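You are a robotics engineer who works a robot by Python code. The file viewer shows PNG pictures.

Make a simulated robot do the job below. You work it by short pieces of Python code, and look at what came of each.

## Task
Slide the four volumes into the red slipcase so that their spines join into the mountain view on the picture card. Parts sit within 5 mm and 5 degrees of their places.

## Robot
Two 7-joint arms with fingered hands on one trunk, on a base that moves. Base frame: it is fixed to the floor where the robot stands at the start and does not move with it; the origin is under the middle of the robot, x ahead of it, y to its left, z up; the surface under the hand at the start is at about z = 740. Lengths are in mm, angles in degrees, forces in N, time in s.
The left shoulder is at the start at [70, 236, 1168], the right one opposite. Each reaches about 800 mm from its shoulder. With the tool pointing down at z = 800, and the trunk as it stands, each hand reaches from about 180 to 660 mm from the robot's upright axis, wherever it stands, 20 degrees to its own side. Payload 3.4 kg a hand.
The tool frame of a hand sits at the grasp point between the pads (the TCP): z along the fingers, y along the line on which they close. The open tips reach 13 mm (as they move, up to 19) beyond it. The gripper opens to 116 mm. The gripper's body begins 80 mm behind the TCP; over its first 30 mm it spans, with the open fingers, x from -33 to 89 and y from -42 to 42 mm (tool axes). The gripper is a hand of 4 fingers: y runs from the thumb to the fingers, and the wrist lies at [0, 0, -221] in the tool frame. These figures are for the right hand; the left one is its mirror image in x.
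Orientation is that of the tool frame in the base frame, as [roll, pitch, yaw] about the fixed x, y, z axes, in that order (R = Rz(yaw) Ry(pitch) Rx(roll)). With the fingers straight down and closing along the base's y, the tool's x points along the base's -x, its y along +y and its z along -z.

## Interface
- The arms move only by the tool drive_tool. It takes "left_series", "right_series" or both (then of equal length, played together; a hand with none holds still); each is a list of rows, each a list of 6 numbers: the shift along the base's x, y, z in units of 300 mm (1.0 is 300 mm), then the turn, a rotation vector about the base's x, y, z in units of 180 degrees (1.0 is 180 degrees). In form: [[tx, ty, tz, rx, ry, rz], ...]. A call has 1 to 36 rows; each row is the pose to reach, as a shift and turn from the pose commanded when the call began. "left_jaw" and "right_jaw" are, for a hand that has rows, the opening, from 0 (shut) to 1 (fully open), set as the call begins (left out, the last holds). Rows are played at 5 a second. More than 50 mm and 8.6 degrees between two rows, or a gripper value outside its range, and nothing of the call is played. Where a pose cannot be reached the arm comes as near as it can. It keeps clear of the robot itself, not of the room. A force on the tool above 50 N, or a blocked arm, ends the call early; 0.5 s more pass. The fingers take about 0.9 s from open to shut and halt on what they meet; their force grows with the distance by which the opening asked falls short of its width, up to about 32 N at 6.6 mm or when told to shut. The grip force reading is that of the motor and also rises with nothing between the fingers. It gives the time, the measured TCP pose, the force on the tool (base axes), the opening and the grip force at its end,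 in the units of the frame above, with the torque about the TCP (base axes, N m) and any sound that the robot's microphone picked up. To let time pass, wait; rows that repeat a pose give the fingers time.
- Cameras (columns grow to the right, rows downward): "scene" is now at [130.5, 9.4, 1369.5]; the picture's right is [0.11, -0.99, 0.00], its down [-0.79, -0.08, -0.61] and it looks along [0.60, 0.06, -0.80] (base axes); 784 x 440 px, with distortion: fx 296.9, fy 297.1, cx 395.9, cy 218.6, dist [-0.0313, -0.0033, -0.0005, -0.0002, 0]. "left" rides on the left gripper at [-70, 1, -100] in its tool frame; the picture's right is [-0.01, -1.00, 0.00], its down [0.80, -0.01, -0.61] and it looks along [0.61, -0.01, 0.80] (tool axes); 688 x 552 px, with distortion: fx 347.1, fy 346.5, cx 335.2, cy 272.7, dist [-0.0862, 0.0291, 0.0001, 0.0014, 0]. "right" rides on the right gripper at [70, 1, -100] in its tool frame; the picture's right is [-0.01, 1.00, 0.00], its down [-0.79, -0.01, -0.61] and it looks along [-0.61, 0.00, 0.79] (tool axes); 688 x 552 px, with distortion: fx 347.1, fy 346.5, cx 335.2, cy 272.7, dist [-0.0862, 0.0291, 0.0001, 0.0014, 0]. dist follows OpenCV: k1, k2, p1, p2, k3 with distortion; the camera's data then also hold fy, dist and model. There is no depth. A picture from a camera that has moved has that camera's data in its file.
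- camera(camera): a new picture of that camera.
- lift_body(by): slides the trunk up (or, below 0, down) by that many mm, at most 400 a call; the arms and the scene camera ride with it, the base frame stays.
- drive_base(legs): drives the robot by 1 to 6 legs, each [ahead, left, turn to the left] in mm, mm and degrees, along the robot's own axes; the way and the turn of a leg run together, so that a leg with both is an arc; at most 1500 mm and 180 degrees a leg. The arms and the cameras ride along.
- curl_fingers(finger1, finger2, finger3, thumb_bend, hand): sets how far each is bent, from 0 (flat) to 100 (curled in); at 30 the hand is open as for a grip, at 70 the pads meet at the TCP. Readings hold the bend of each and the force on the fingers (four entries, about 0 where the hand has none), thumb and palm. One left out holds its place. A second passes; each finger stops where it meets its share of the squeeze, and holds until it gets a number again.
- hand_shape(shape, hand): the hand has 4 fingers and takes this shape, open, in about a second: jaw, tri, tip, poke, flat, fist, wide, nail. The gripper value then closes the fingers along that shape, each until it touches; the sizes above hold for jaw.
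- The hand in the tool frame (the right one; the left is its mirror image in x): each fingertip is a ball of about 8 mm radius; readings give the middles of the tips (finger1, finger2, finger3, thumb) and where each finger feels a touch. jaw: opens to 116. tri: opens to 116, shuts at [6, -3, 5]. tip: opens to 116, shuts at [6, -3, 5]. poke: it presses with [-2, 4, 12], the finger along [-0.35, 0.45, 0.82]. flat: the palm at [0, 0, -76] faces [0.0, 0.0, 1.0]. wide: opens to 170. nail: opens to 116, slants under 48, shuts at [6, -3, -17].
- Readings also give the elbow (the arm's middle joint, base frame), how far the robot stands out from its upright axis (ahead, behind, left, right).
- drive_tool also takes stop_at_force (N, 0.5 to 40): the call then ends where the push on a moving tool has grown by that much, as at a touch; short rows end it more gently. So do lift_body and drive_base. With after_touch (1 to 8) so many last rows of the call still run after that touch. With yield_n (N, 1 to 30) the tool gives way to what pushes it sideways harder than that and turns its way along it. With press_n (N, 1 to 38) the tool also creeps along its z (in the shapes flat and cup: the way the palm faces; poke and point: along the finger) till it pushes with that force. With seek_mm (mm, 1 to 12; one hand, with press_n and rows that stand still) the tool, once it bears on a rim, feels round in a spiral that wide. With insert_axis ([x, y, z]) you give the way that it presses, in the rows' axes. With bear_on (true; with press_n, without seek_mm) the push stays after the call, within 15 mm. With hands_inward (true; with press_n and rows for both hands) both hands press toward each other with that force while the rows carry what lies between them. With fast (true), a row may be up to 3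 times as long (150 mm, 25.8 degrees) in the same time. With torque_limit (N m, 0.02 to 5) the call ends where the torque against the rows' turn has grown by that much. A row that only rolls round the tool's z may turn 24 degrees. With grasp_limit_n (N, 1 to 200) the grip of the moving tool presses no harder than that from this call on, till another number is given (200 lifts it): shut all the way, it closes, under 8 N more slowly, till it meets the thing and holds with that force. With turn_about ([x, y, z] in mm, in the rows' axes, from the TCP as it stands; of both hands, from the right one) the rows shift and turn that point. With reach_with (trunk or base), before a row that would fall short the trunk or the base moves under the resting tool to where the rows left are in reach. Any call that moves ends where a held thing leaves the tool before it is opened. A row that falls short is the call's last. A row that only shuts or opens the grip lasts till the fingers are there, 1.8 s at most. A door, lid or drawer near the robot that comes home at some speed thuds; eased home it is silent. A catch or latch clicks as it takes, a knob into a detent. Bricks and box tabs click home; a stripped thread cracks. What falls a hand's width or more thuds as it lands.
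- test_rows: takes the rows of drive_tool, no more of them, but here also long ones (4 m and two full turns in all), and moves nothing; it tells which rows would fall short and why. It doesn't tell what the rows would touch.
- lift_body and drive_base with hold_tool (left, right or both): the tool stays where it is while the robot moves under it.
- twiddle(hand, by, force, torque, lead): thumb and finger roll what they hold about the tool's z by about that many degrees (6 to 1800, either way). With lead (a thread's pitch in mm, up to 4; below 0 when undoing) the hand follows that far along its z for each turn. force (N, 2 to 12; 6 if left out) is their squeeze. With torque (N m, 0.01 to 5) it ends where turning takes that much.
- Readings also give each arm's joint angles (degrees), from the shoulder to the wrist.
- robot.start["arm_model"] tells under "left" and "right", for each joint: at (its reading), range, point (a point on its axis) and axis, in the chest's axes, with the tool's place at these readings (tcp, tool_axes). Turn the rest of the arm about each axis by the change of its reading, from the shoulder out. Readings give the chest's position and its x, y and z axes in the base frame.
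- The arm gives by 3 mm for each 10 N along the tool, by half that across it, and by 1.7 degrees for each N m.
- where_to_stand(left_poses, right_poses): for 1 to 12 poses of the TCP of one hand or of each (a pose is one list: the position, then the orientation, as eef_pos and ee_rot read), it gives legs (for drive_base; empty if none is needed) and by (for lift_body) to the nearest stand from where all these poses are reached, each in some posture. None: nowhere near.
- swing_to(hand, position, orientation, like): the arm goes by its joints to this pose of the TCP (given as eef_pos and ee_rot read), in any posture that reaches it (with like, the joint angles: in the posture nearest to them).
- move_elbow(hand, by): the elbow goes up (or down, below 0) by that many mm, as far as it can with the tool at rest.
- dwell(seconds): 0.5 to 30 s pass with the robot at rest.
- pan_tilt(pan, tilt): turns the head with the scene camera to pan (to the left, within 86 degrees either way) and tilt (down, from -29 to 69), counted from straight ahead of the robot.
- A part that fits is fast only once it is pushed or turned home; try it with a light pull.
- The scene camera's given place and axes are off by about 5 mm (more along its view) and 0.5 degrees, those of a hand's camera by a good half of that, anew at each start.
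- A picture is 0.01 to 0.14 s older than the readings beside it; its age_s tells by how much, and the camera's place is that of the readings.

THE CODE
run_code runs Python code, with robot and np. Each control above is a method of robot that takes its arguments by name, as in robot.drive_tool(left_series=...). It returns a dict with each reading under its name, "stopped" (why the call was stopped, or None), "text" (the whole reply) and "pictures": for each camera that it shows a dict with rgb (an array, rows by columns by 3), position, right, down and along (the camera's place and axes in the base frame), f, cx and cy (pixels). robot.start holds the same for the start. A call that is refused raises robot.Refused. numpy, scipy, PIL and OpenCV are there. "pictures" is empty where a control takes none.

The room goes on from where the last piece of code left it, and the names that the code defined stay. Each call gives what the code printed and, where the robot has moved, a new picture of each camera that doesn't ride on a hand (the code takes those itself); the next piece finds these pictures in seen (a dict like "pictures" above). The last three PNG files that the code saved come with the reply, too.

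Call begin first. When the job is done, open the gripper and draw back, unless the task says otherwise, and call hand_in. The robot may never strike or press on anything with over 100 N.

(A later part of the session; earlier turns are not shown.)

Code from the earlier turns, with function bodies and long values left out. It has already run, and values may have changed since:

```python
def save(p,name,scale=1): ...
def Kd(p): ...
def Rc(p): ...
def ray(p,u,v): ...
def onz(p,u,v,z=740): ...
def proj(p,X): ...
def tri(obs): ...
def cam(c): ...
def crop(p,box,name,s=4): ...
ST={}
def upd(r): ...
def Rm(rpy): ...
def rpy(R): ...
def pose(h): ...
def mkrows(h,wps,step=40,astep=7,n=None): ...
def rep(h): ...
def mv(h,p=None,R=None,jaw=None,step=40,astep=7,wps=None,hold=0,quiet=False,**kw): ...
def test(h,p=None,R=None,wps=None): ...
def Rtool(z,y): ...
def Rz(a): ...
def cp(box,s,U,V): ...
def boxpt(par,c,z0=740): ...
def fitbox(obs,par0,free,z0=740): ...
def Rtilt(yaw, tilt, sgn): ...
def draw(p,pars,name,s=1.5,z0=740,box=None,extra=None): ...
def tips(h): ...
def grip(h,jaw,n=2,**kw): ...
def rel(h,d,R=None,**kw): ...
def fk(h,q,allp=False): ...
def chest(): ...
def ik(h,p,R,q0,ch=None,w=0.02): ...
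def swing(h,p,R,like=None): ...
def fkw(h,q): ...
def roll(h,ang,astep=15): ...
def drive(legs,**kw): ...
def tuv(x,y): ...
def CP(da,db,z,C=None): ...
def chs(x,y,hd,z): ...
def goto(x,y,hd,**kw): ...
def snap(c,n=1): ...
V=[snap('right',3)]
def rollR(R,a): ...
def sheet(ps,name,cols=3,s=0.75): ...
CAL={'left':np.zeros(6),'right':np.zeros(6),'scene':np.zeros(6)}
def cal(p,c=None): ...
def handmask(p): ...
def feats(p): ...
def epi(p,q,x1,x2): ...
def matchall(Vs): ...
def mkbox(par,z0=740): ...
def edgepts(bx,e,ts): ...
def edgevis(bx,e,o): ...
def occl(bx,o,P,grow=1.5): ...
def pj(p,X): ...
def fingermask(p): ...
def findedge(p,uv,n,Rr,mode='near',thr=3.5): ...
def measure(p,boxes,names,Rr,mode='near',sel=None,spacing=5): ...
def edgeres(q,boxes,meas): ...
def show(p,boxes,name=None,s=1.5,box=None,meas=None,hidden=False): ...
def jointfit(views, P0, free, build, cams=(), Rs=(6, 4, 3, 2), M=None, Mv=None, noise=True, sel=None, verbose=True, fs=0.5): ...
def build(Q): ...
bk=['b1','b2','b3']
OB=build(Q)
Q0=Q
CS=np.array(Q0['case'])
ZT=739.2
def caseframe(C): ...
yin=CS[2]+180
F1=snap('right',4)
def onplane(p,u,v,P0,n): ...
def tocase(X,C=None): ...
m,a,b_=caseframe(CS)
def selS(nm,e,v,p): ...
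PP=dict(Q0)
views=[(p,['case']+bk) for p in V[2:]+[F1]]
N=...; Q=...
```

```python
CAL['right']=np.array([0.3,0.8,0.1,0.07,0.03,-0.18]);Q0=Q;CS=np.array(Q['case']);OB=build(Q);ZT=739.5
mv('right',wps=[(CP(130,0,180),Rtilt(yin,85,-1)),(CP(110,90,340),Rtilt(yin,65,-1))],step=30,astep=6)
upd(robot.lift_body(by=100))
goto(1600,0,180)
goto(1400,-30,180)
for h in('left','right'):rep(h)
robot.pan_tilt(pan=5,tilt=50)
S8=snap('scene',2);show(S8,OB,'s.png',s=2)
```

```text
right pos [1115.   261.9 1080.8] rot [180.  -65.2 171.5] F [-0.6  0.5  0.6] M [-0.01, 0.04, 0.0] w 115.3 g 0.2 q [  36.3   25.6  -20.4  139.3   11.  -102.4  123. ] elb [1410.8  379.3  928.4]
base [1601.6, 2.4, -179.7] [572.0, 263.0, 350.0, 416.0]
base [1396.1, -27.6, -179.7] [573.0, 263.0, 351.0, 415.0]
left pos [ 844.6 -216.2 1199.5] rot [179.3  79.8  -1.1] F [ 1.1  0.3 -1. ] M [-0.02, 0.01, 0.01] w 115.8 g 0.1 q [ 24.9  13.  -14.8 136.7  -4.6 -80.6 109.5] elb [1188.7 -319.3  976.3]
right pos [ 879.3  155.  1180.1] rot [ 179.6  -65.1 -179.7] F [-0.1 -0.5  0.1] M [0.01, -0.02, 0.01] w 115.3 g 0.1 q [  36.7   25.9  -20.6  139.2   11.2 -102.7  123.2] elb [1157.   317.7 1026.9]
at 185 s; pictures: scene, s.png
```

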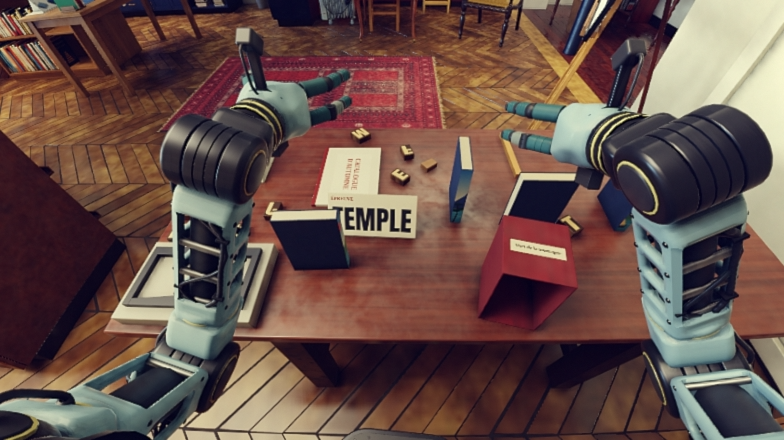

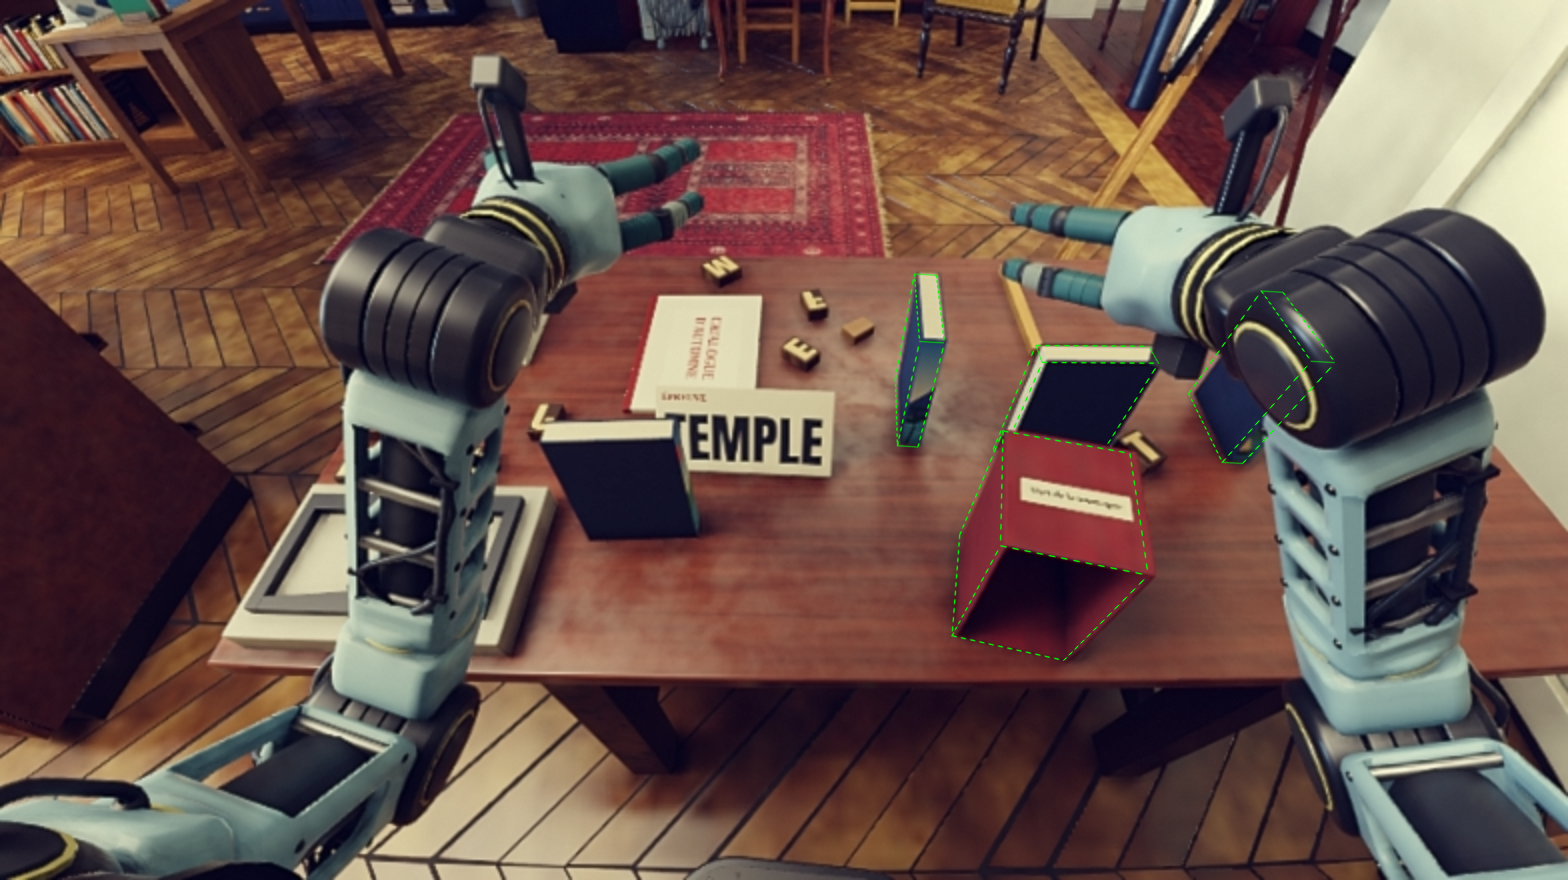

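```python
b=(0,0);s=2
o=[(S8,(-1,-1,0),cp(b,s,587,541)),(S8,(1,-1,0),cp(b,s,699,537)),(S8,(-1,-1,1),cp(b,s,541,445)),(S8,(1,-1,1),cp(b,s,675,440)),(S8,(-1,1,1),cp(b,s,543,421)),(S8,(1,1,1),cp(b,s,675,417))]
B4=fitbox(o,[880,-270,95,140,30,200],[0,1,2])
g=np.array([B4[0],B4[1],908])
SL=np.array([945,-40,908])
for yaw0,yaw1 in[(B4[2]+180,171.3),(B4[2],-8.7)]:
    for nm,p_,R_ in[('pick',g,Rtilt(yaw0,0,1)),('place',SL,Rtilt(yaw1,0,1))]:
        print(nm,yaw0,ik('left',p_,R_,[60,40,-50,80,50,-80,60]))
    test('left',wps=[(g+[0,0,110],Rtilt(yaw0,0,1)),(g,Rtilt(yaw0,0,1)),(g+[0,0,40],None),(SL+[0,0,40],Rtilt(yaw1,0,1))])
```

```text
fit [ 874.5 -264.9   98.   140.    30.   200. ] res [ 1.2  0.3 -0.9  0.  -1.  -0.4 -0.7 -0.6  1.1  0.8  0.3  0.2]
pick 277.99435173633844 (array([  38.1,  -20.9,   21.9,   86.5,  -32.7, -115. ,  166.9]), np.float64(0.032888944086472985), array([1146. , -176.6, 1022.9]))
place 277.99435173633844 (array([  46.8,    7. ,  -52.5,   89.6,   42.7, -111.9,  139.2]), np.float64(0.01276056413058312), array([1115.2, -274.8, 1035.8]))
left hand would fall short: row 6, 7, 8, 9, 10, 11, 12, 13, 14, 15, 16, 17, 18, 19, 20, 21, 22 (row 6: the arm would meet the robot's body; short by 12.0 mm and 8.0 degrees; another posture of the arm reaches the last pose; with reach_with the robot looks for a place from which the rows are in reach)
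left fingertips at the last pose, as now bent (base frame): [[917.0, -102.0, 943.0], [954.0, -108.0, 944.0], [974.0, 23.0, 943.0], [938.0, 28.0, 943.0]]
pick 97.99435173633847 (array([ 56. ,  40.5, -55.7,  86.5,  64. , -98. ,  44.3]), np.float64(0.0030218853335612556), array([1133.1, -423.4, 1099.3]))
place 97.99435173633847 (array([ 65.5,  16.1, -75.3,  89.6,  66.3, -96.7, -29.7]), np.float64(0.014112408322289136), array([1078. , -313.1, 1105.4]))
left hand would fall short: row 22 (row 22: the arm would meet the robot's body; short by 11.0 mm and 142.0 degrees; another posture of the arm reaches the last pose; with reach_with the robot looks for a place from which the rows are in reach)
left fingertips at the last pose, as now bent (base frame): [[974.0, 23.0, 943.0], [937.0, 28.0, 944.0], [917.0, -102.0, 943.0], [953.0, -108.0, 943.0]]
at 185 s; pictures: scene
```

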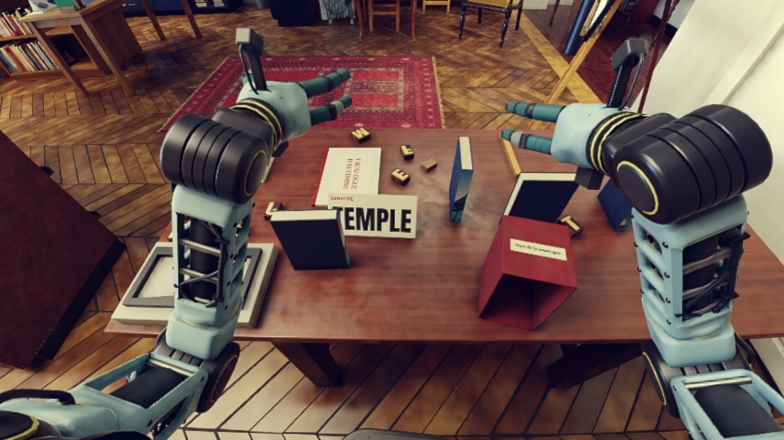

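```python
mv('right',[860,380,1150],Rtilt(180,60,-1))
Rg=Rtilt(B4[2],0,1)
r=test('left',wps=[(g+[0,0,130],Rg),(g,Rg),(g+[0,0,40],None),(SL+[0,0,40],Rtilt(-8.7,0,1))])
if 'every row' in r['text']:
    mv('left',g+[0,0,130],Rg,jaw=0.65,step=30,astep=6)
    L4=snap('left',2);OB['b4']=mkbox(B4,ZT);show(L4,OB,'l.png')
```

```text
right pos [ 860.6  382.  1149.7] rot [-179.8  -60.1  179.9] F [-0.6 -0.1 -0.5] M [0.01, 0.01, -0.01] w 115.3 g 0.1 q [ 17.5  37.6  23.3 122.9  43.  -86.5  93.9] elb [1238.6  387.3 1017.3]
left hand would fall short: row 23 (row 23: the arm would meet the robot's body; short by 11.0 mm and 142.0 degrees; another posture of the arm reaches the last pose; with reach_with the robot looks for a place from which the rows are in reach)
left fingertips at the last pose, as now bent (base frame): [[974.0, 21.0, 943.0], [937.0, 27.0, 944.0], [917.0, -103.0, 943.0], [954.0, -109.0, 943.0]]
at 187 s; pictures: scene
```

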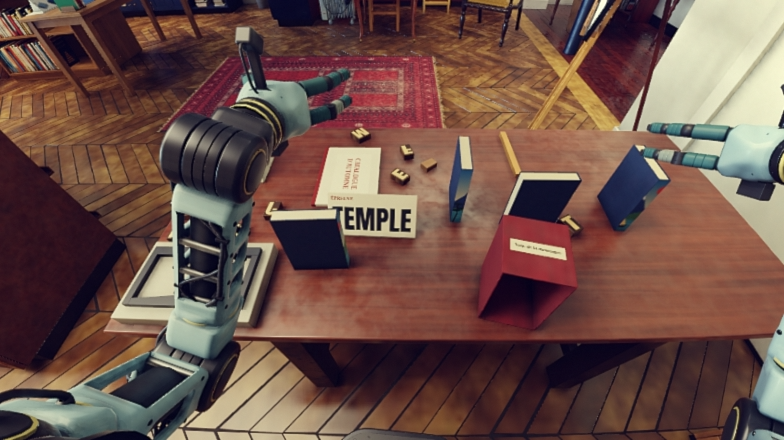

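```python
upd(robot.lift_body(by=60))
mv('left',g+[0,0,120],Rg,jaw=0.65,step=30,astep=6)
L4=snap('left',2);OB['b4']=mkbox(B4,ZT);show(L4,OB,'l.png')
r=test('left',wps=[(g,Rg),(g+[0,0,30],None),(SL+[0,0,30],Rtilt(-8.7,0,1))])
```

```text
left pos [ 876.5 -265.3 1028.9] rot [-180.     0.   -81.9] F [-0.3 -0.5  0.5] M [0.0, 0.0, 0.02] w 75.5 g 0.0 q [  60.8   41.3  -52.2   90.2   67.5 -106.3   46.5] elb [1126.4 -430.4 1177.4]
every row is in reach
left fingertips at the last pose, as now bent (base frame): [[970.0, 1.0, 931.0], [932.0, 6.0, 931.0], [918.0, -84.0, 931.0], [956.0, -90.0, 932.0]]
at 193 s; pictures: scene, l.png
```

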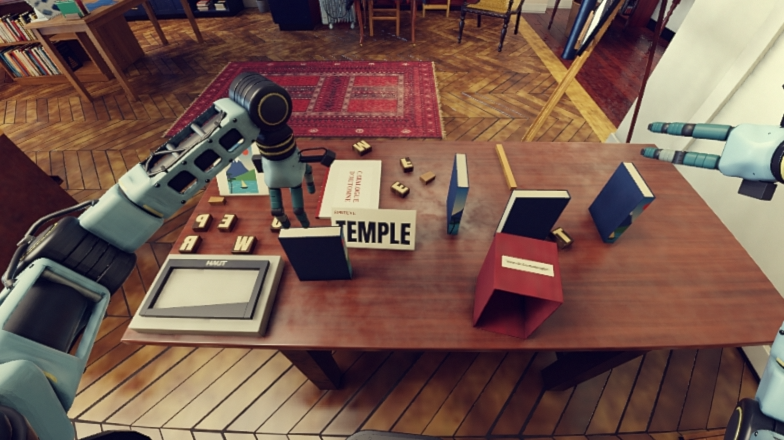

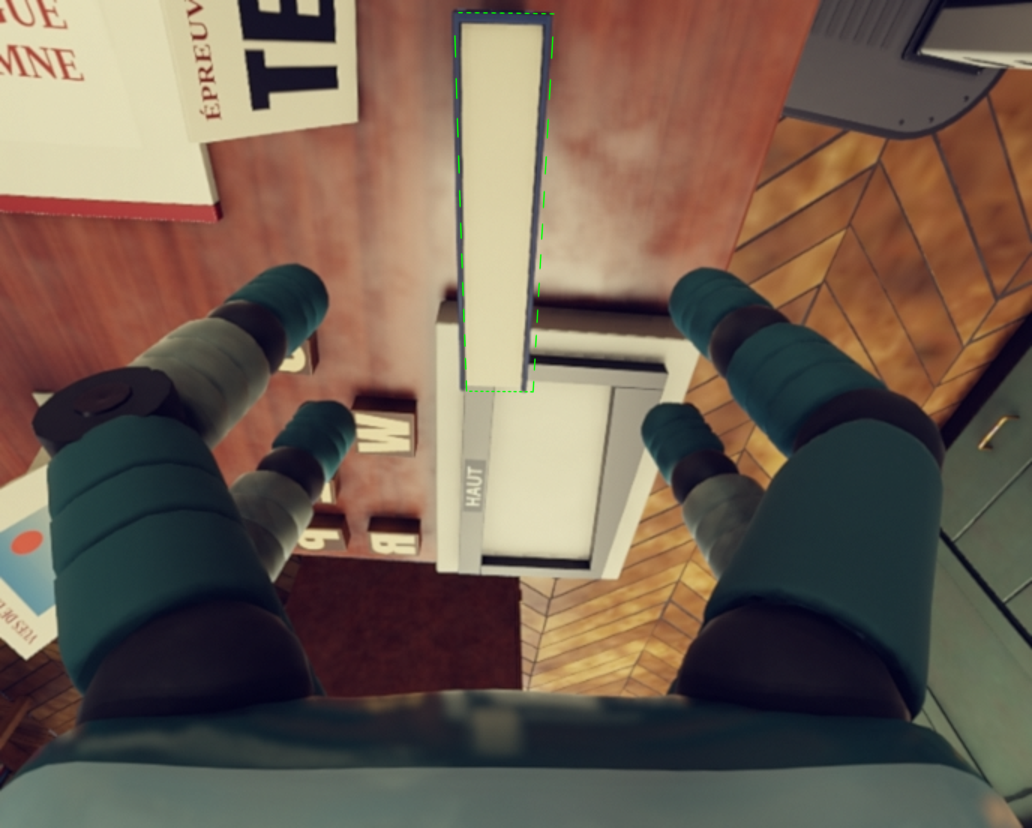

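```python
CAL['left']=np.array([2.2,2.0,0,0,0,0])
def fitbook(ps,par,Rs=(7,4,2.5),others=None,free=(0,1,2)):
    def bld(Q):
        B=dict(others or {});B['bk']=mkbox(Q['bk'],ZT);return B
    Q,C,N,ms=jointfit([(p,['bk']) for p in ps],{'bk':list(par[:3])+[140,30,200]},{'bk':free},bld,Rs=Rs,noise=False)
    return Q['bk'],ms
B4,ms=fitbook([L4],B4+[1,0,0,0,0,0],Rs=(4,3,2))
show(L4,{'b':mkbox(B4,ZT)},'l0.png',s=3,box=(250,0,420,290),meas=ms[0])
g=np.array([B4[0],B4[1],908]);Rg=Rtilt(B4[2],0,1)
mv('left',g+[0,0,60],Rg,step=30)
mv('left',g,Rg,step=20,stop_at_force=5)
L=snap('left');show(L,{'b':mkbox(B4,ZT)},'l.png',s=1.2)
```

```text
bk [875.04, -264.56, 97.02, 140.0, 30.0, 200.0]
n/med [(86, 0.25)]
left pos [ 873.6 -264.9  967.5] rot [-179.6   -0.3  -83. ] F [ 0.1 -1.  -0.7] M [0.01, 0.0, -0.03] w 75.5 g 0.1 q [ 55.5  40.3 -54.7  87.2  63.5 -99.2  43.6] elb [1134.7 -423.2 1157.6]
left pos [ 873.4 -264.9  908.2] rot [179.8   0.3 -83. ] F [-0.6  1.2  0.2] M [0.01, 0.03, 0.0] w 75.5 g 0.0 q [ 50.3  39.2 -56.5  83.4  59.9 -91.2  41.6] elb [1144.1 -415.8 1137. ]
at 197 s; pictures: scene, l0.png, l.png
```

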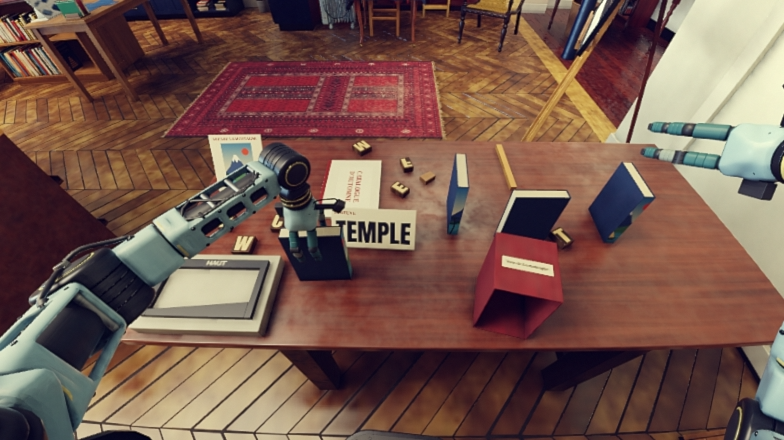

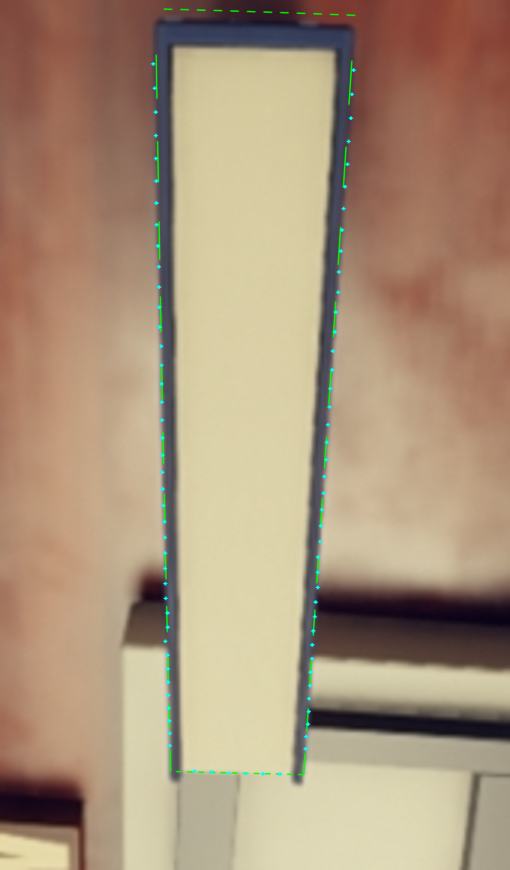

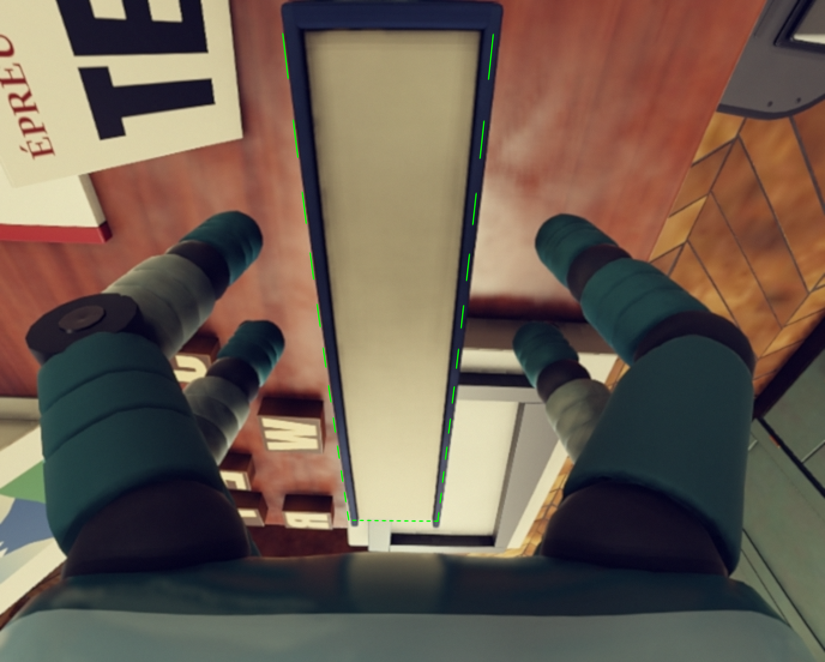

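```python
def setdown(h,zgr,jaw=0.65):
    p,R=pose(h)
    mv(h,[p[0],p[1],zgr+10],R,step=15,quiet=True)
    p,R=pose(h)
    r=mv(h,[p[0],p[1],zgr-6],R,step=2,stop_at_force=4,quiet=True)
    for i in range(4):
        f=upd(robot.dwell(seconds=0.5))[h+'_mean force'];print('F',f,ST[h+'_eef_pos'])
        if f[2]>-1.5: break
        rel(h,[0,0,-1.2],quiet=True)
    assert f[2]>-2.5
    grip(h,jaw,n=4)
rel('left',[1,0,0],quiet=True)
grip('left',0); zg=ST['left_eef_pos'][2]
rel('left',[0,0,20],step=7,hold=3); print(ST['left_mean force'])
assert ST['left_mean force'][2]<-3
mv('left',wps=[(g+[0,0,30],Rg),([920,-150,938],Rtilt(45,0,1)),(SL+[0,0,30],Rtilt(-8.7,0,1))],step=30,astep=5)
```

```text
left pos [ 876.4 -265.9  907.8] rot [179.7   0.3 -83.1] F [-1.7  0.4 -0.5] M [-0.03, 0.05, -0.06] w 24.5 g 32.2 q [ 49.9  39.5 -56.5  84.1  59.7 -91.1  41.9] elb [1142.  -422.1 1133.4]
  tips [[-18.3, 21.0, 3.7], [19.4, 20.9, 3.5], [19.3, -18.0, 4.5], [-18.3, -17.3, 3.9]] ff [30.2, 29.7, 28.1, 0.0, 31.1, 0.0]
left pos [ 876.  -264.8  927.9] rot [179.8   0.3 -83.1] F [-0.4 -0.2 -5.3] M [0.0, -0.05, -0.01] w 24.5 g 32.7 q [ 51.3  40.1 -55.4  85.8  60.9 -93.9  42.6] elb [1140.8 -425.4 1140.8]
[0.36, -0.24, -5.61]
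left pos [946.  -40.5 937.2] rot [179.5   0.2 171.3] F [ 0.5  0.1 -5.9] M [0.02, 0.03, -0.01] w 24.5 g 32.0 q [ 61.8  16.3 -75.8  88.7  63.  -94.1 -30.9] elb [1086.3 -314.3 1149.4]
at 208 s; pictures: scene
```

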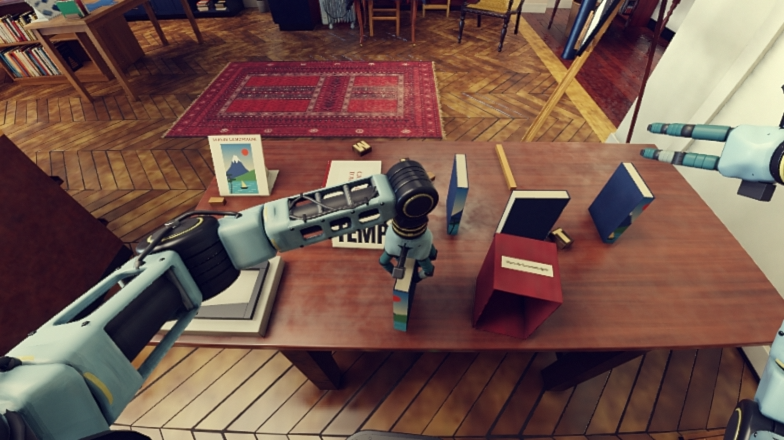

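```python
setdown('left',zg)
rel('left',[0,0,110],step=25)
L=snap('left',2)
B4,ms=fitbook([L],[946,-40,-8.7],Rs=(5,3,2))
OB['b4']=mkbox(B4,ZT)
mv('left',[850,-120,1100],Rtilt(-8.7,-15,1))
print(onz(S8,655/2,770/2,0),onz(S8,1135/2,775/2,0))
```

```text
STOPPED stopped in row 8 (left hand): the force on the tool changed by as much as was asked; the commanded pose now lies on the row's line, as far along as the tool got
F [0.2, -0.08, -3.81] [945.6, -40.6, 906.8]
F [-0.09, -0.71, -1.87] [945.6, -40.6, 906.8]
F [-0.12, -0.7, 1.45] [945.6, -40.7, 906.7]
left pos [945.6 -40.6 907.2] rot [179.6   0.2 171.2] F [0.  0.3 0.5] M [-0.01, 0.04, 0.01] w 75.9 g 0.1 q [ 59.4  15.6 -77.4  85.9  60.7 -90.8 -32.1] elb [1090.9 -313.9 1135.4]
  tips [[-18.8, 46.3, 4.4], [18.8, 46.7, 4.8], [18.2, -44.8, 5.2], [-19.2, -45.5, 4.7]] ff [0.1, 0.0, 0.1, 0.0, 0.1, 0.1]
left pos [ 946.3  -40.8 1016.7] rot [179.6   0.1 171.2] F [ 0.7 -0.3  0. ] M [0.01, -0.01, 0.0] w 75.9 g 0.1 q [  67.4   16.   -69.6   93.    68.6 -103.6  -28.4] elb [1073.  -314.8 1177.4]
bk [945.17, -38.76, -8.58, 140.0, 30.0, 200.0]
n/med [(115, 0.2)]
left pos [ 847.8 -119.8 1097.3] rot [-179.9  -15.   171.4] F [-0.3  0.7  0.1] M [-0.02, 0.03, -0.04] w 75.9 g 0.1 q [  75.1   26.8  -63.4   92.2   64.7 -100.   -41.7] elb [1077.7 -366.5 1219.3]
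[1031.8 -349.2    0. ] [959.7 675.5   0. ]
at 219 s; pictures: scene
```

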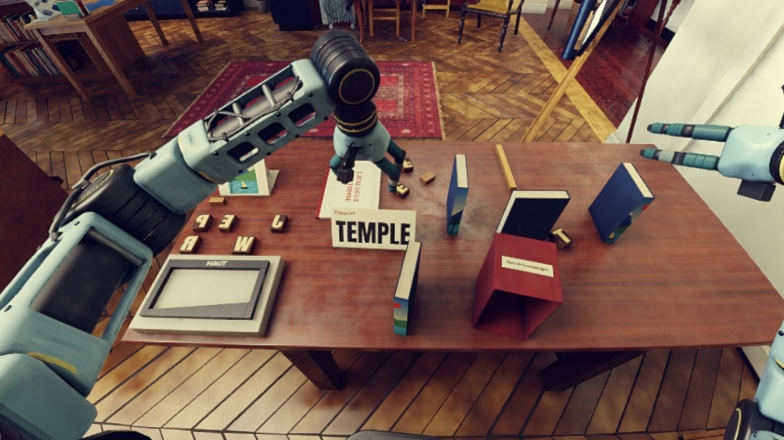

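```python
goto(1325,130,180)
roll('left',-90)
g=np.array([635,85.3,908]);Rg=Rtilt(180,30,1)
SL2=np.array([958,-200,908])
r=test('left',wps=[(g+[10,0,120],Rg),(g,Rg),(g+[0,0,30],None),([850,20,1140],None),(SL2+[-10,0,230],Rtilt(171.3,30,1)),(SL2,None)])
```

```text
base [1330.7, 124.6, 180.0] [585.0, 263.0, 410.0, 488.0]
left pos [ 777.5   32.9 1098. ] rot [165.   -0.2 -98.6] F [ 0.6 -0.9 -0.5] M [-0.01, 0.0, 0.01] w 75.9 g 0.2 q [  69.1   23.6  -55.4   92.3   57.9 -104.9   45.7] elb [1009.8 -203.5 1193.6]
left hand would fall short: row 25, 26, 27, 28 (row 25: joint 4 at its end (1 is at the shoulder); short by 58.0 mm and 0.0 degrees; another posture of the arm reaches the last pose; with reach_with the robot looks for a place from which the rows are in reach)
left fingertips at the last pose, as now bent (base frame): [[934.0, -243.0, 914.0], [966.0, -247.0, 895.0], [980.0, -158.0, 894.0], [948.0, -152.0, 913.0]]
at 223 s; pictures: scene
```

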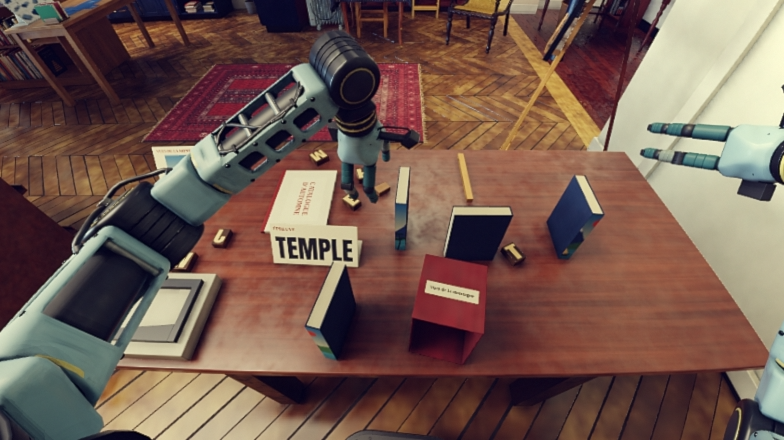

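```python
mv('left',g+[10,0,120],Rg,step=30,astep=6)
L=snap('left',2)
B1,ms=fitbook([L],[631,85.3,0],Rs=(6,3,2))
show(L,{'b':mkbox(B1,ZT)},'l0.png',s=1.2,meas=ms[0])
g=np.array([B1[0],B1[1],908]);Rg=Rtilt(B1[2]+180,30,1)
assert abs(B1[1]-85)<4 and abs(B1[0]-631)<6
mv('left',g+[0,0,60],Rg,step=30)
mv('left',g,Rg,step=20,stop_at_force=5)
L=snap('left');show(L,{'b':mkbox(B1,ZT)},'l.png',s=1.2)
```

```text
left pos [ 646.    86.  1029.4] rot [179.7  29.8  -0.2] F [ 0.1 -0.9 -0.4] M [-0.03, 0.02, -0.01] w 75.9 g 0.0 q [ 63.8  -0.5 -47.6  55.3  24.1 -80.9 128.2] elb [1005.4  -88.2 1166.6]
bk [632.5, 85.13, -0.2, 140.0, 30.0, 200.0]
n/med [(98, 0.22)]
left pos [633.2  84.9 968.7] rot [-180.    30.5   -0.1] F [0.4 0.3 0.6] M [-0.02, 0.03, 0.01] w 75.9 g 0.2 q [ 61.6  -3.6 -48.1  44.1  21.9 -69.7 126.9] elb [1008.4  -71.7 1163.1]
left pos [632.1  85.4 905.7] rot [-179.9   29.9    0. ] F [ 0.3 -0.1 -0.3] M [0.01, -0.01, 0.01] w 75.9 g 0.1 q [ 61.3  -9.2 -48.1  27.6  20.6 -57.4 125. ] elb [1013.4  -49.4 1160.1]
at 232 s; pictures: scene, l0.png, l.png
```

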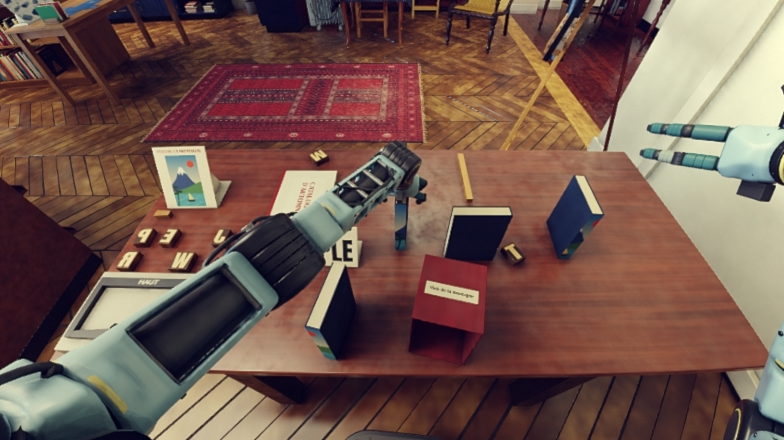

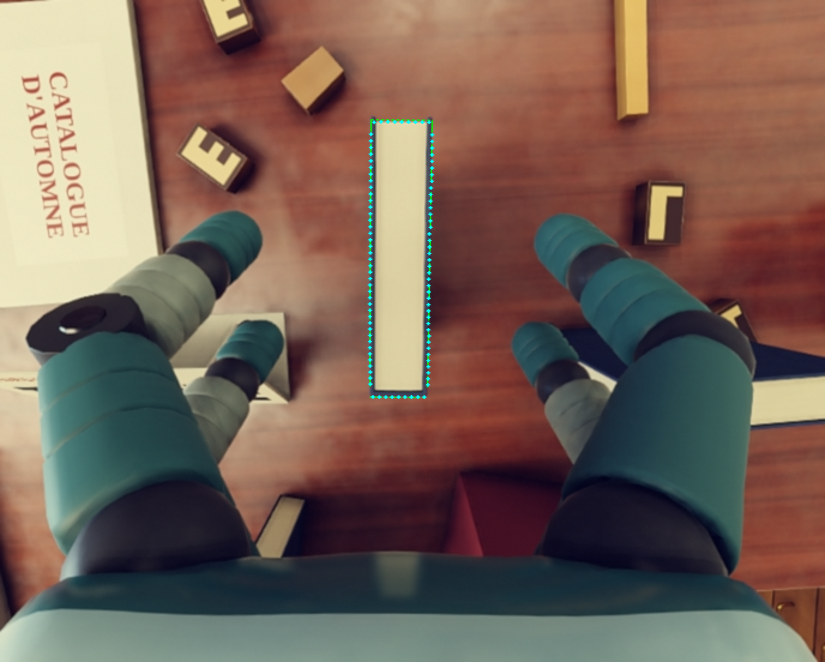

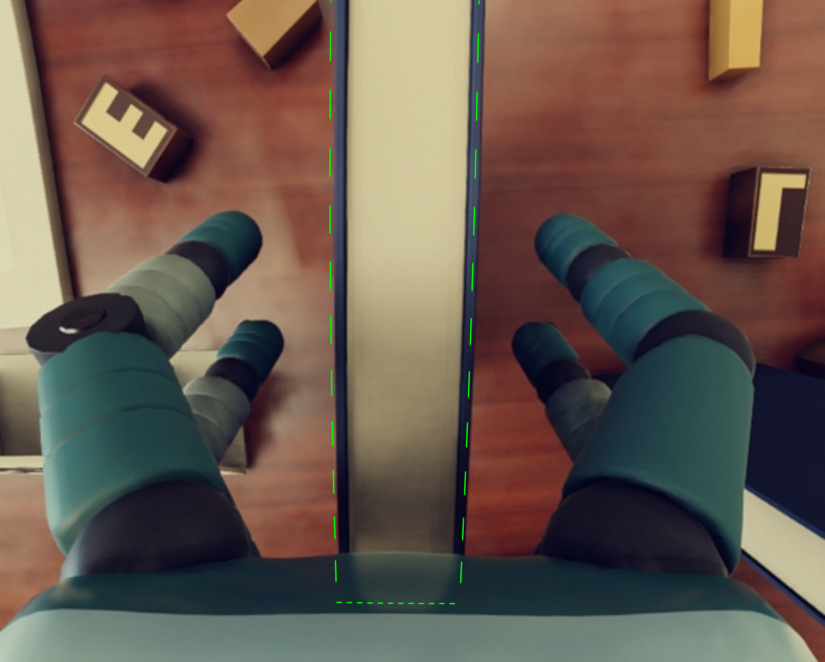

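```python
grip('left',0); zg=ST['left_eef_pos'][2]
rel('left',[0,0,20],step=7,hold=3); print(ST['left_mean force'])
assert ST['left_mean force'][2]<-3
mv('left',wps=[([640,85,1050],Rg),([680,70,1160],Rg),([780,20,1160],Rtilt(171.3,30,1))],step=30)
goto(1490,-90,180)
rep('left')
mv('left',[SL2[0],SL2[1],1160],Rtilt(171.3,30,1),step=30)
mv('left',[SL2[0],SL2[1],960],Rtilt(171.3,30,1),step=25)
```

```text
left pos [632.1  85.  905.9] rot [179.9  29.8   0. ] F [-2.4 -0.3 -0.1] M [-0.07, -0.04, -0.01] w 25.9 g 32.4 q [ 60.9  -8.8 -48.2  28.7  20.5 -57.9 125.2] elb [1012.3  -48.5 1158.6]
  tips [[-18.9, 20.3, 4.1], [19.0, 19.8, 3.6], [18.7, -18.4, 4.3], [-18.9, -18.4, 4.5]] ff [30.2, 29.1, 27.9, 0.1, 31.5, 0.0]
left pos [632.6  85.1 925.9] rot [-180.    29.7    0. ] F [ 0.1  0.  -5.8] M [0.0, 0.0, -0.01] w 25.9 g 31.9 q [ 60.6  -6.8 -47.6  34.7  20.4 -62.3 125.6] elb [1014.   -58.8 1155.7]
[0.23, -0.03, -5.55]
left pos [ 780.1   19.8 1160.7] rot [179.8  30.2  -8.9] F [ 0.1 -0.4 -5.7] M [0.02, 0.01, -0.03] w 25.6 g 31.5 q [  62.2   24.5  -42.5  107.1   44.8 -108.6  133.4] elb [1021.2 -207.9 1171.1]
base [1489.7, -91.0, 180.1] [582.0, 263.0, 402.0, 489.0]
left pos [ 941.2 -193.4 1159.9] rot [179.9  29.9  -9. ] F [ 0.2  0.2 -5.8] M [-0.03, 0.05, 0.02] w 25.5 g 32.0 q [  62.2   24.5  -42.4  107.2   44.9 -108.8  133.4] elb [1182.5 -419.9 1172.3]
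left pos [ 956.6 -199.6 1160.9] rot [179.9  30.1  -9. ] F [ 0.   0.8 -4.5] M [0.03, -0.03, -0.02] w 25.5 g 32.0 q [  62.6   28.3  -43.7  111.5   48.3 -108.7  136.5] elb [1185.8 -436.7 1176.6]
left pos [ 959.6 -201.2  957.9] rot [179.8  30.   -8.4] F [-1.1 -1.2 -5.8] M [0.02, -0.04, 0.02] w 25.4 g 31.8 q [ 42.5  35.4 -57.6 109.1  31.5 -82.  140.1] elb [1247.4 -464.9 1107.5]
at 245 s; pictures: scene
```

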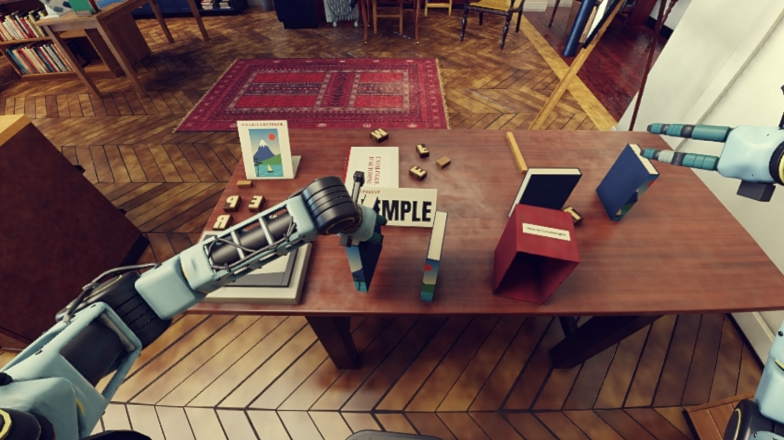

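```python
setdown('left',zg)
rel('left',[10,0,120],step=25)
L=snap('left',2)
B1,ms=fitbook([L],[959,-201,-8.5],Rs=(5,3,2))
OB['b1']=mkbox(B1,ZT)
mv('left',[950,-330,1150],Rtilt(180,60,1))
goto(1490,100,180)
goto(1315,100,180)
for h in('left','right'):rep(h)
g=np.array([705,281.7,908]);SR=np.array([912,425,908])
for y0,y1 in[(94.7,-8.7),(274.7,171.3)]:
    print(y0,ik('right',g,Rtilt(y0,0,-1),[60,20,-50,60,50,-80,60]),ik('right',SR,Rtilt(y1,0,-1),[60,20,-50,60,50,-80,60]))
    test('right',wps=[(g+[0,0,120],Rtilt(y0,0,-1)),(g,None),(g+[0,0,50],None),([790,400,958],Rtilt(y0-50,0,-1)),(SR+[0,0,50],Rtilt(y1,0,-1))])
```

```text
STOPPED stopped in row 9 (left hand): the force on the tool changed by as much as was asked; the commanded pose now lies on the row's line, as far along as the tool got
F [-0.64, 0.0, -4.63] [958.7, -199.8, 905.9]
F [0.18, 0.56, -2.18] [958.7, -199.9, 905.8]
F [-0.33, 0.53, 0.95] [958.7, -199.8, 905.7]
left pos [ 959.7 -201.   906.5] rot [179.9  30.   -8.4] F [ 0.4 -0.3  0.2] M [-0.02, 0.03, 0.02] w 75.4 g 0.1 q [ 38.   34.  -59.6 103.6  26.4 -75.1 139.9] elb [1259.  -459.4 1090.9]
  tips [[-18.8, 44.9, 5.3], [19.1, 46.3, 3.4], [18.4, -46.5, 5.2], [-18.2, -46.4, 4.8]] ff [0.1, 0.0, 0.1, 0.0, 0.0, 0.1]
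left pos [ 968.7 -201.  1024.3] rot [179.9  30.   -8.4] F [ 0.6 -0.2 -0.4] M [0.02, 0.0, -0.03] w 75.4 g 0.0 q [ 46.7  34.8 -52.4 115.2  36.6 -92.4 139.8] elb [1231.3 -465.6 1120.3]
bk [960.35, -200.91, -8.85, 140.0, 30.0, 200.0]
n/med [(98, 0.26)]
left pos [ 950.4 -329.9 1148.7] rot [-179.6   59.9    0.1] F [-0.5 -0.5 -0.7] M [-0.04, -0.03, 0.0] w 75.4 g 0.0 q [ 35.9  64.5 -34.8 135.2  27.7 -72.9 148.3] elb [1322.  -568.4 1175.7]
base [1491.8, 99.8, -180.1] [564.0, 263.0, 548.0, 489.0]
base [1308.0, 100.8, -180.1] [564.0, 263.0, 549.0, 488.0]
left pos [ 771.5 -141.  1147.6] rot [-179.5   59.8    0.4] F [ 0.8  0.6 -0.6] M [0.0, -0.02, 0.03] w 75.4 g 0.1 q [ 35.9  64.4 -34.9 135.2  27.6 -73.  148.4] elb [1142.9 -374.7 1177.8]
right pos [ 772.2  510.2 1210.3] rot [180.  -60.3 180. ] F [ 0.1  0.7 -0.1] M [-0.01, -0.03, -0.03] w 115.3 g 0.0 q [ 17.2  38.   23.3 122.8  43.2 -86.3  94.2] elb [1150.9  510.8 1079.5]
94.7 (array([ 53.5, -14.7,  20.8,  44.2, -25.4, -94.2, 172. ]), np.float64(0.07593729121915305), array([1009.7,  276.7, 1132.6])) (array([ 42.8,  72.6, -62.9, 112.8,  70.6, -78.3, -42.3]), np.float64(0.02114436735347006), array([1158.5,  589.7, 1200.4]))
right hand would fall short: row 14, 15, 16, 17, 18, 19, 20, 21, 22 (row 14: the arm would meet the robot's body; short by 28.0 mm and 10.0 degrees; another posture of the arm reaches the last pose; with reach_with the robot looks for a place from which the rows are in reach)
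right fingertips at the last pose, as now bent (base frame): [[921.0, 358.0, 953.0], [884.0, 364.0, 953.0], [904.0, 494.0, 953.0], [941.0, 488.0, 954.0]]
274.7 (array([ 62.9,  14.1, -57.3,  44.2,  54.1, -87.4,  18.6]), np.float64(0.015609519721581862), array([ 992. ,  379.8, 1160. ])) (array([ 30. ,  69.7, -47.9, 112.8,  67.4, -82.6, 136. ]), np.float64(0.022151472401461376), array([1166.1,  585.5, 1179.5]))
every row is in reach
right fingertips at the last pose, as now bent (base frame): [[904.0, 494.0, 953.0], [941.0, 488.0, 953.0], [921.0, 358.0, 953.0], [884.0, 364.0, 954.0]]
at 262 s; pictures: scene
```

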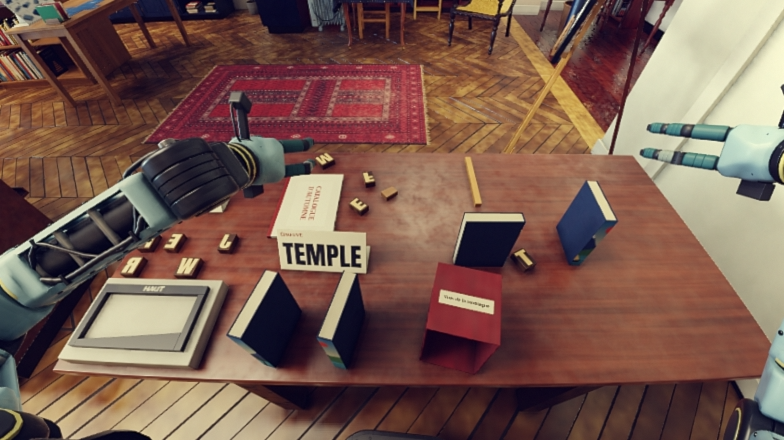

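```python
Rg=Rtilt(274.7,0,-1)
mv('right',g+[0,0,120],Rg,jaw=0.65,step=30,astep=6)
R_=snap('right',2)
B3,ms=fitbook([R_],[705,281.7,94.7],Rs=(5,3,2))
show(R_,{'b':mkbox(B3,ZT)},'l0.png',s=1.2,meas=ms[0])
assert abs(B3[1]-282)<6 and abs(B3[0]-705)<4
g=np.array([B3[0],B3[1],908]);Rg=Rtilt(B3[2]+180,0,-1)
mv('right',g+[0,0,60],Rg,step=30)
mv('right',g,Rg,step=20,stop_at_force=5)
L=snap('right');show(L,{'b':mkbox(B3,ZT)},'l.png',s=1.2)
```

```text
right pos [ 705.9  281.7 1029.2] rot [-179.9    0.   -85.1] F [-0.7 -0.4  0.3] M [0.03, -0.02, 0.02] w 76.9 g 0.0 q [  66.9   16.4  -45.1   57.6   49.5 -106.2   21.2] elb [ 984.6  391.5 1184.9]
bk [703.96, 283.15, 94.45, 140.0, 30.0, 200.0]
n/med [(180, 0.17)]
right pos [703.3 284.  966.9] rot [-179.9    0.1  -85.6] F [-0.4 -0.7 -0.3] M [0.0, -0.01, 0.02] w 76.9 g 0.1 q [ 62.3  15.5 -46.2  53.5  47.2 -98.9  19.5] elb [ 995.   388.6 1162.9]
right pos [704.6 284.6 908.2] rot [-179.9    0.   -85.6] F [0.3 0.  0.3] M [-0.03, 0.04, 0.0] w 76.9 g 0.1 q [ 58.8  13.2 -47.3  47.   45.2 -90.9  17.2] elb [ 999.7  378.5 1146.1]
at 271 s; pictures: scene, l0.png, l.png
```

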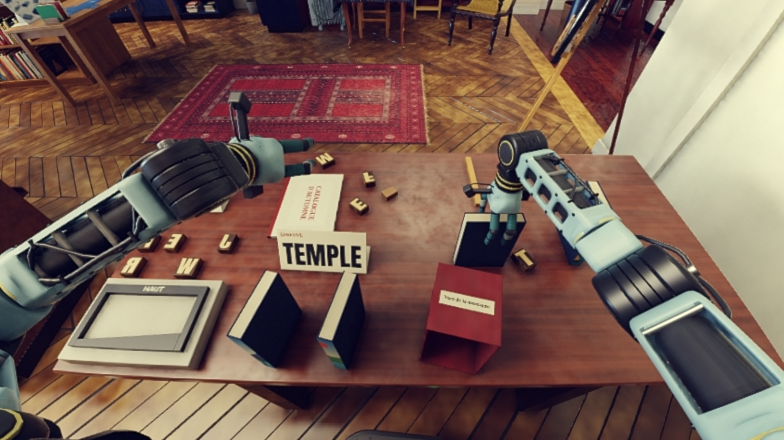

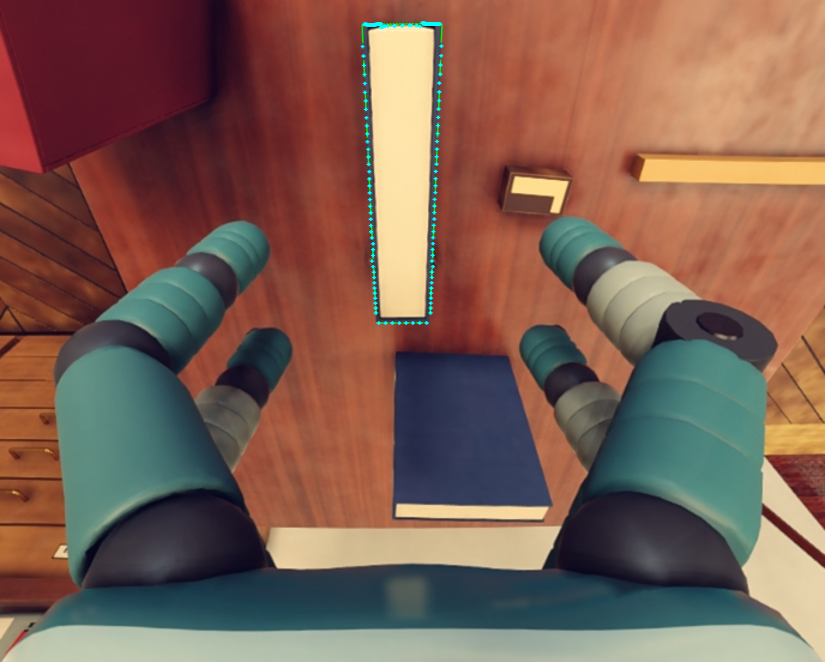

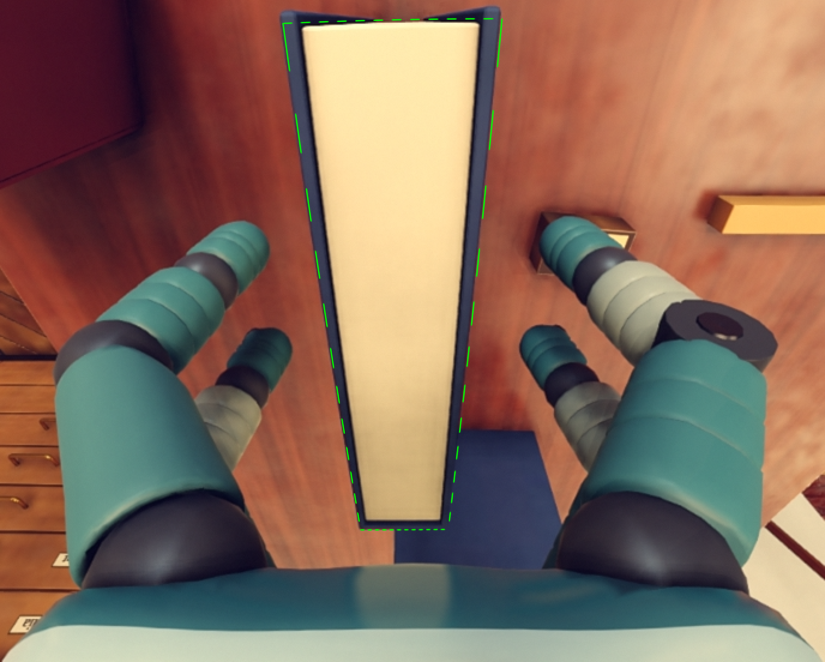

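```python
grip('right',0); zg=ST['right_eef_pos'][2]
rel('right',[0,0,20],step=7,hold=3); print(ST['right_mean force'])
assert ST['right_mean force'][2]<-3
mv('right',wps=[(g+[0,0,55],Rg),([785,405,963],Rtilt(225,0,-1)),(SR+[0,0,55],Rtilt(171.3,0,-1))],step=30,astep=5)
setdown('right',zg)
rel('right',[-10,0,110],step=25)
L=snap('right',2)
B3,ms=fitbook([L],[912,425,-8.7],Rs=(6,3,2))
OB['b3']=mkbox(B3,ZT)
```

```text
right pos [704.9 283.1 908.4] rot [180.    0.  -85.6] F [ 0.1 -0.4 -1.5] M [0.06, 0.06, 0.05] w 27.5 g 31.9 q [ 58.5  13.4 -47.3  47.7  45.1 -90.9  17.5] elb [ 999.2  377.7 1145.9]
  tips [[18.4, 18.8, 4.0], [-19.8, 19.4, 3.4], [-18.5, -20.1, 4.1], [19.2, -19.8, 3.0]] ff [28.0, 28.9, 28.6, 0.0, 27.9, 0.0]
right pos [703.8 281.5 929.5] rot [-179.9    0.   -85.7] F [-0.3  0.2 -5.2] M [0.02, -0.01, 0.02] w 27.5 g 32.2 q [ 59.5  14.3 -46.5  50.6  45.5 -94.3  18.5] elb [ 995.8  382.1 1151.6]
[0.86, -0.12, -5.37]
right pos [913.1 425.8 963.5] rot [179.8   0.  171.3] F [-0.6  0.2 -6.2] M [0.01, 0.0, 0.0] w 27.5 g 31.8 q [  14.3   62.2  -19.2  118.2   64.5 -100.   132.9] elb [1180.4  572.6 1143.5]
STOPPED stopped in row 7 (right hand): the force on the tool changed by as much as was asked; the commanded pose now lies on the row's line, as far along as the tool got
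F [0.07, -0.24, -6.05] [913.6, 426.5, 909.4]
F [-1.6, 0.0, -2.82] [913.0, 425.4, 908.2]
F [-0.22, -0.68, -1.23] [913.0, 425.6, 908.2]
right pos [913.1 427.3 908.2] rot [179.8   0.  171.3] F [-0.3 -0.4  0. ] M [0.02, -0.03, 0.01] w 74.2 g 0.1 q [ 10.6  59.5 -22.9 113.6  58.3 -93.1 130.5] elb [1185.1  566.8 1127.7]
  tips [[19.1, 44.8, 4.9], [-19.0, 44.5, 5.2], [-18.0, -44.5, 5.4], [18.8, -46.3, 4.5]] ff [0.0, 0.1, 0.0, 0.0, 0.1, 0.0]
right pos [ 904.9  427.3 1015. ] rot [179.8   0.  171.3] F [ 0.6  0.  -0.4] M [0.0, 0.01, 0.03] w 74.2 g 0.1 q [  26.    65.8  -23.4  118.4   72.5 -104.1  135.2] elb [1161.4  580.2 1174.7]
bk [913.36, 424.6, -8.57, 140.0, 30.0, 200.0]
n/med [(176, 0.18)]
at 291 s; pictures: scene
```

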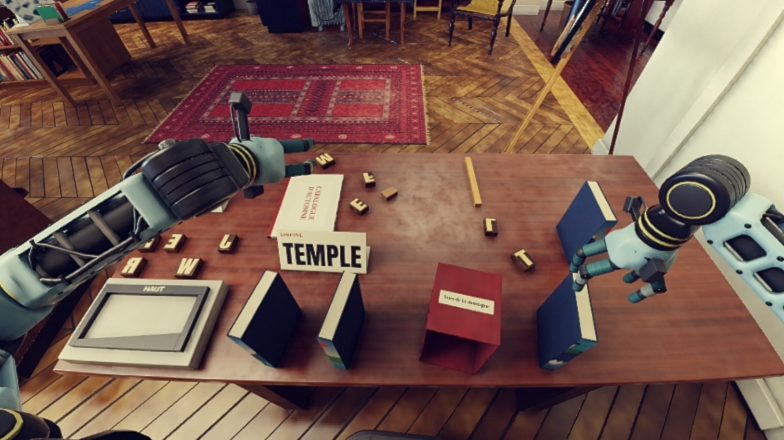

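```python
rel('right',[-20,0,50])
goto(1310,220,180)
g=np.array([622,559,908]);Rg=Rtilt(180.9,30,-1);SR2=np.array([900,595,908])
r=test('right',wps=[(g+[10,0,120],Rg),(g,None),(g+[0,0,30],None),(SR2+[0,0,30],Rtilt(171.3,30,-1))])
assert 'every row' in r['text']
mv('right',g+[10,0,120],Rg,step=30,astep=6)
R_=snap('right',2)
B2,ms=fitbook([R_],[622,559,0.9],Rs=(5,3,2))
assert abs(B2[1]-559)<4 and abs(B2[0]-622)<6
g=np.array([B2[0],B2[1],908]);Rg=Rtilt(B2[2]+180,30,-1)
mv('right',g+[0,0,60],Rg,step=30)
mv('right',g,Rg,step=20,stop_at_force=5)
L=snap('right');show(L,{'b':mkbox(B2,ZT)},'l.png',s=1.2)
```

```text
right pos [ 882.9  426.1 1067.8] rot [179.8   0.  171.3] F [ 0.2  0.4 -0.3] M [0.04, 0.0, 0.05] w 74.2 g 0.0 q [  44.9   66.   -34.2  113.5   79.  -108.6  135.9] elb [1130.8  579.9 1197.1]
base [1309.8, 221.1, -179.6] [564.0, 263.0, 550.0, 554.0]
every row is in reach
right fingertips at the last pose, as now bent (base frame): [[888.0, 644.0, 942.0], [921.0, 640.0, 922.0], [907.0, 550.0, 922.0], [875.0, 553.0, 942.0]]
right pos [ 632.5  559.2 1028.3] rot [ 179.7  -30.1 -179.1] F [-0.1  0.1 -1. ] M [0.03, 0.0, 0.0] w 74.2 g 0.1 q [ 58.2  41.2 -44.3  69.4  51.4 -72.4 105.2] elb [1040.   619.2 1174.7]
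bk [622.59, 559.75, 0.77, 140.0, 30.0, 200.0]
n/med [(94, 0.22)]
right pos [621.5 560.1 967.7] rot [-179.6  -29.9 -179.4] F [ 0.1  0.1 -0.9] M [-0.01, -0.02, 0.0] w 74.2 g 0.1 q [ 54.8  36.9 -44.9  60.7  49.8 -64.3 102.1] elb [1041.3  600.8 1158.4]
right pos [623.2 559.2 905.7] rot [ 179.8  -29.8 -179.1] F [ 0.3 -0.3  0.2] M [0.0, 0.04, 0.0] w 74.2 g 0.1 q [ 51.5  32.8 -45.4  52.7  47.8 -56.3  99.6] elb [1036.7  584.3 1138.1]
at 301 s; pictures: scene, l.png
```

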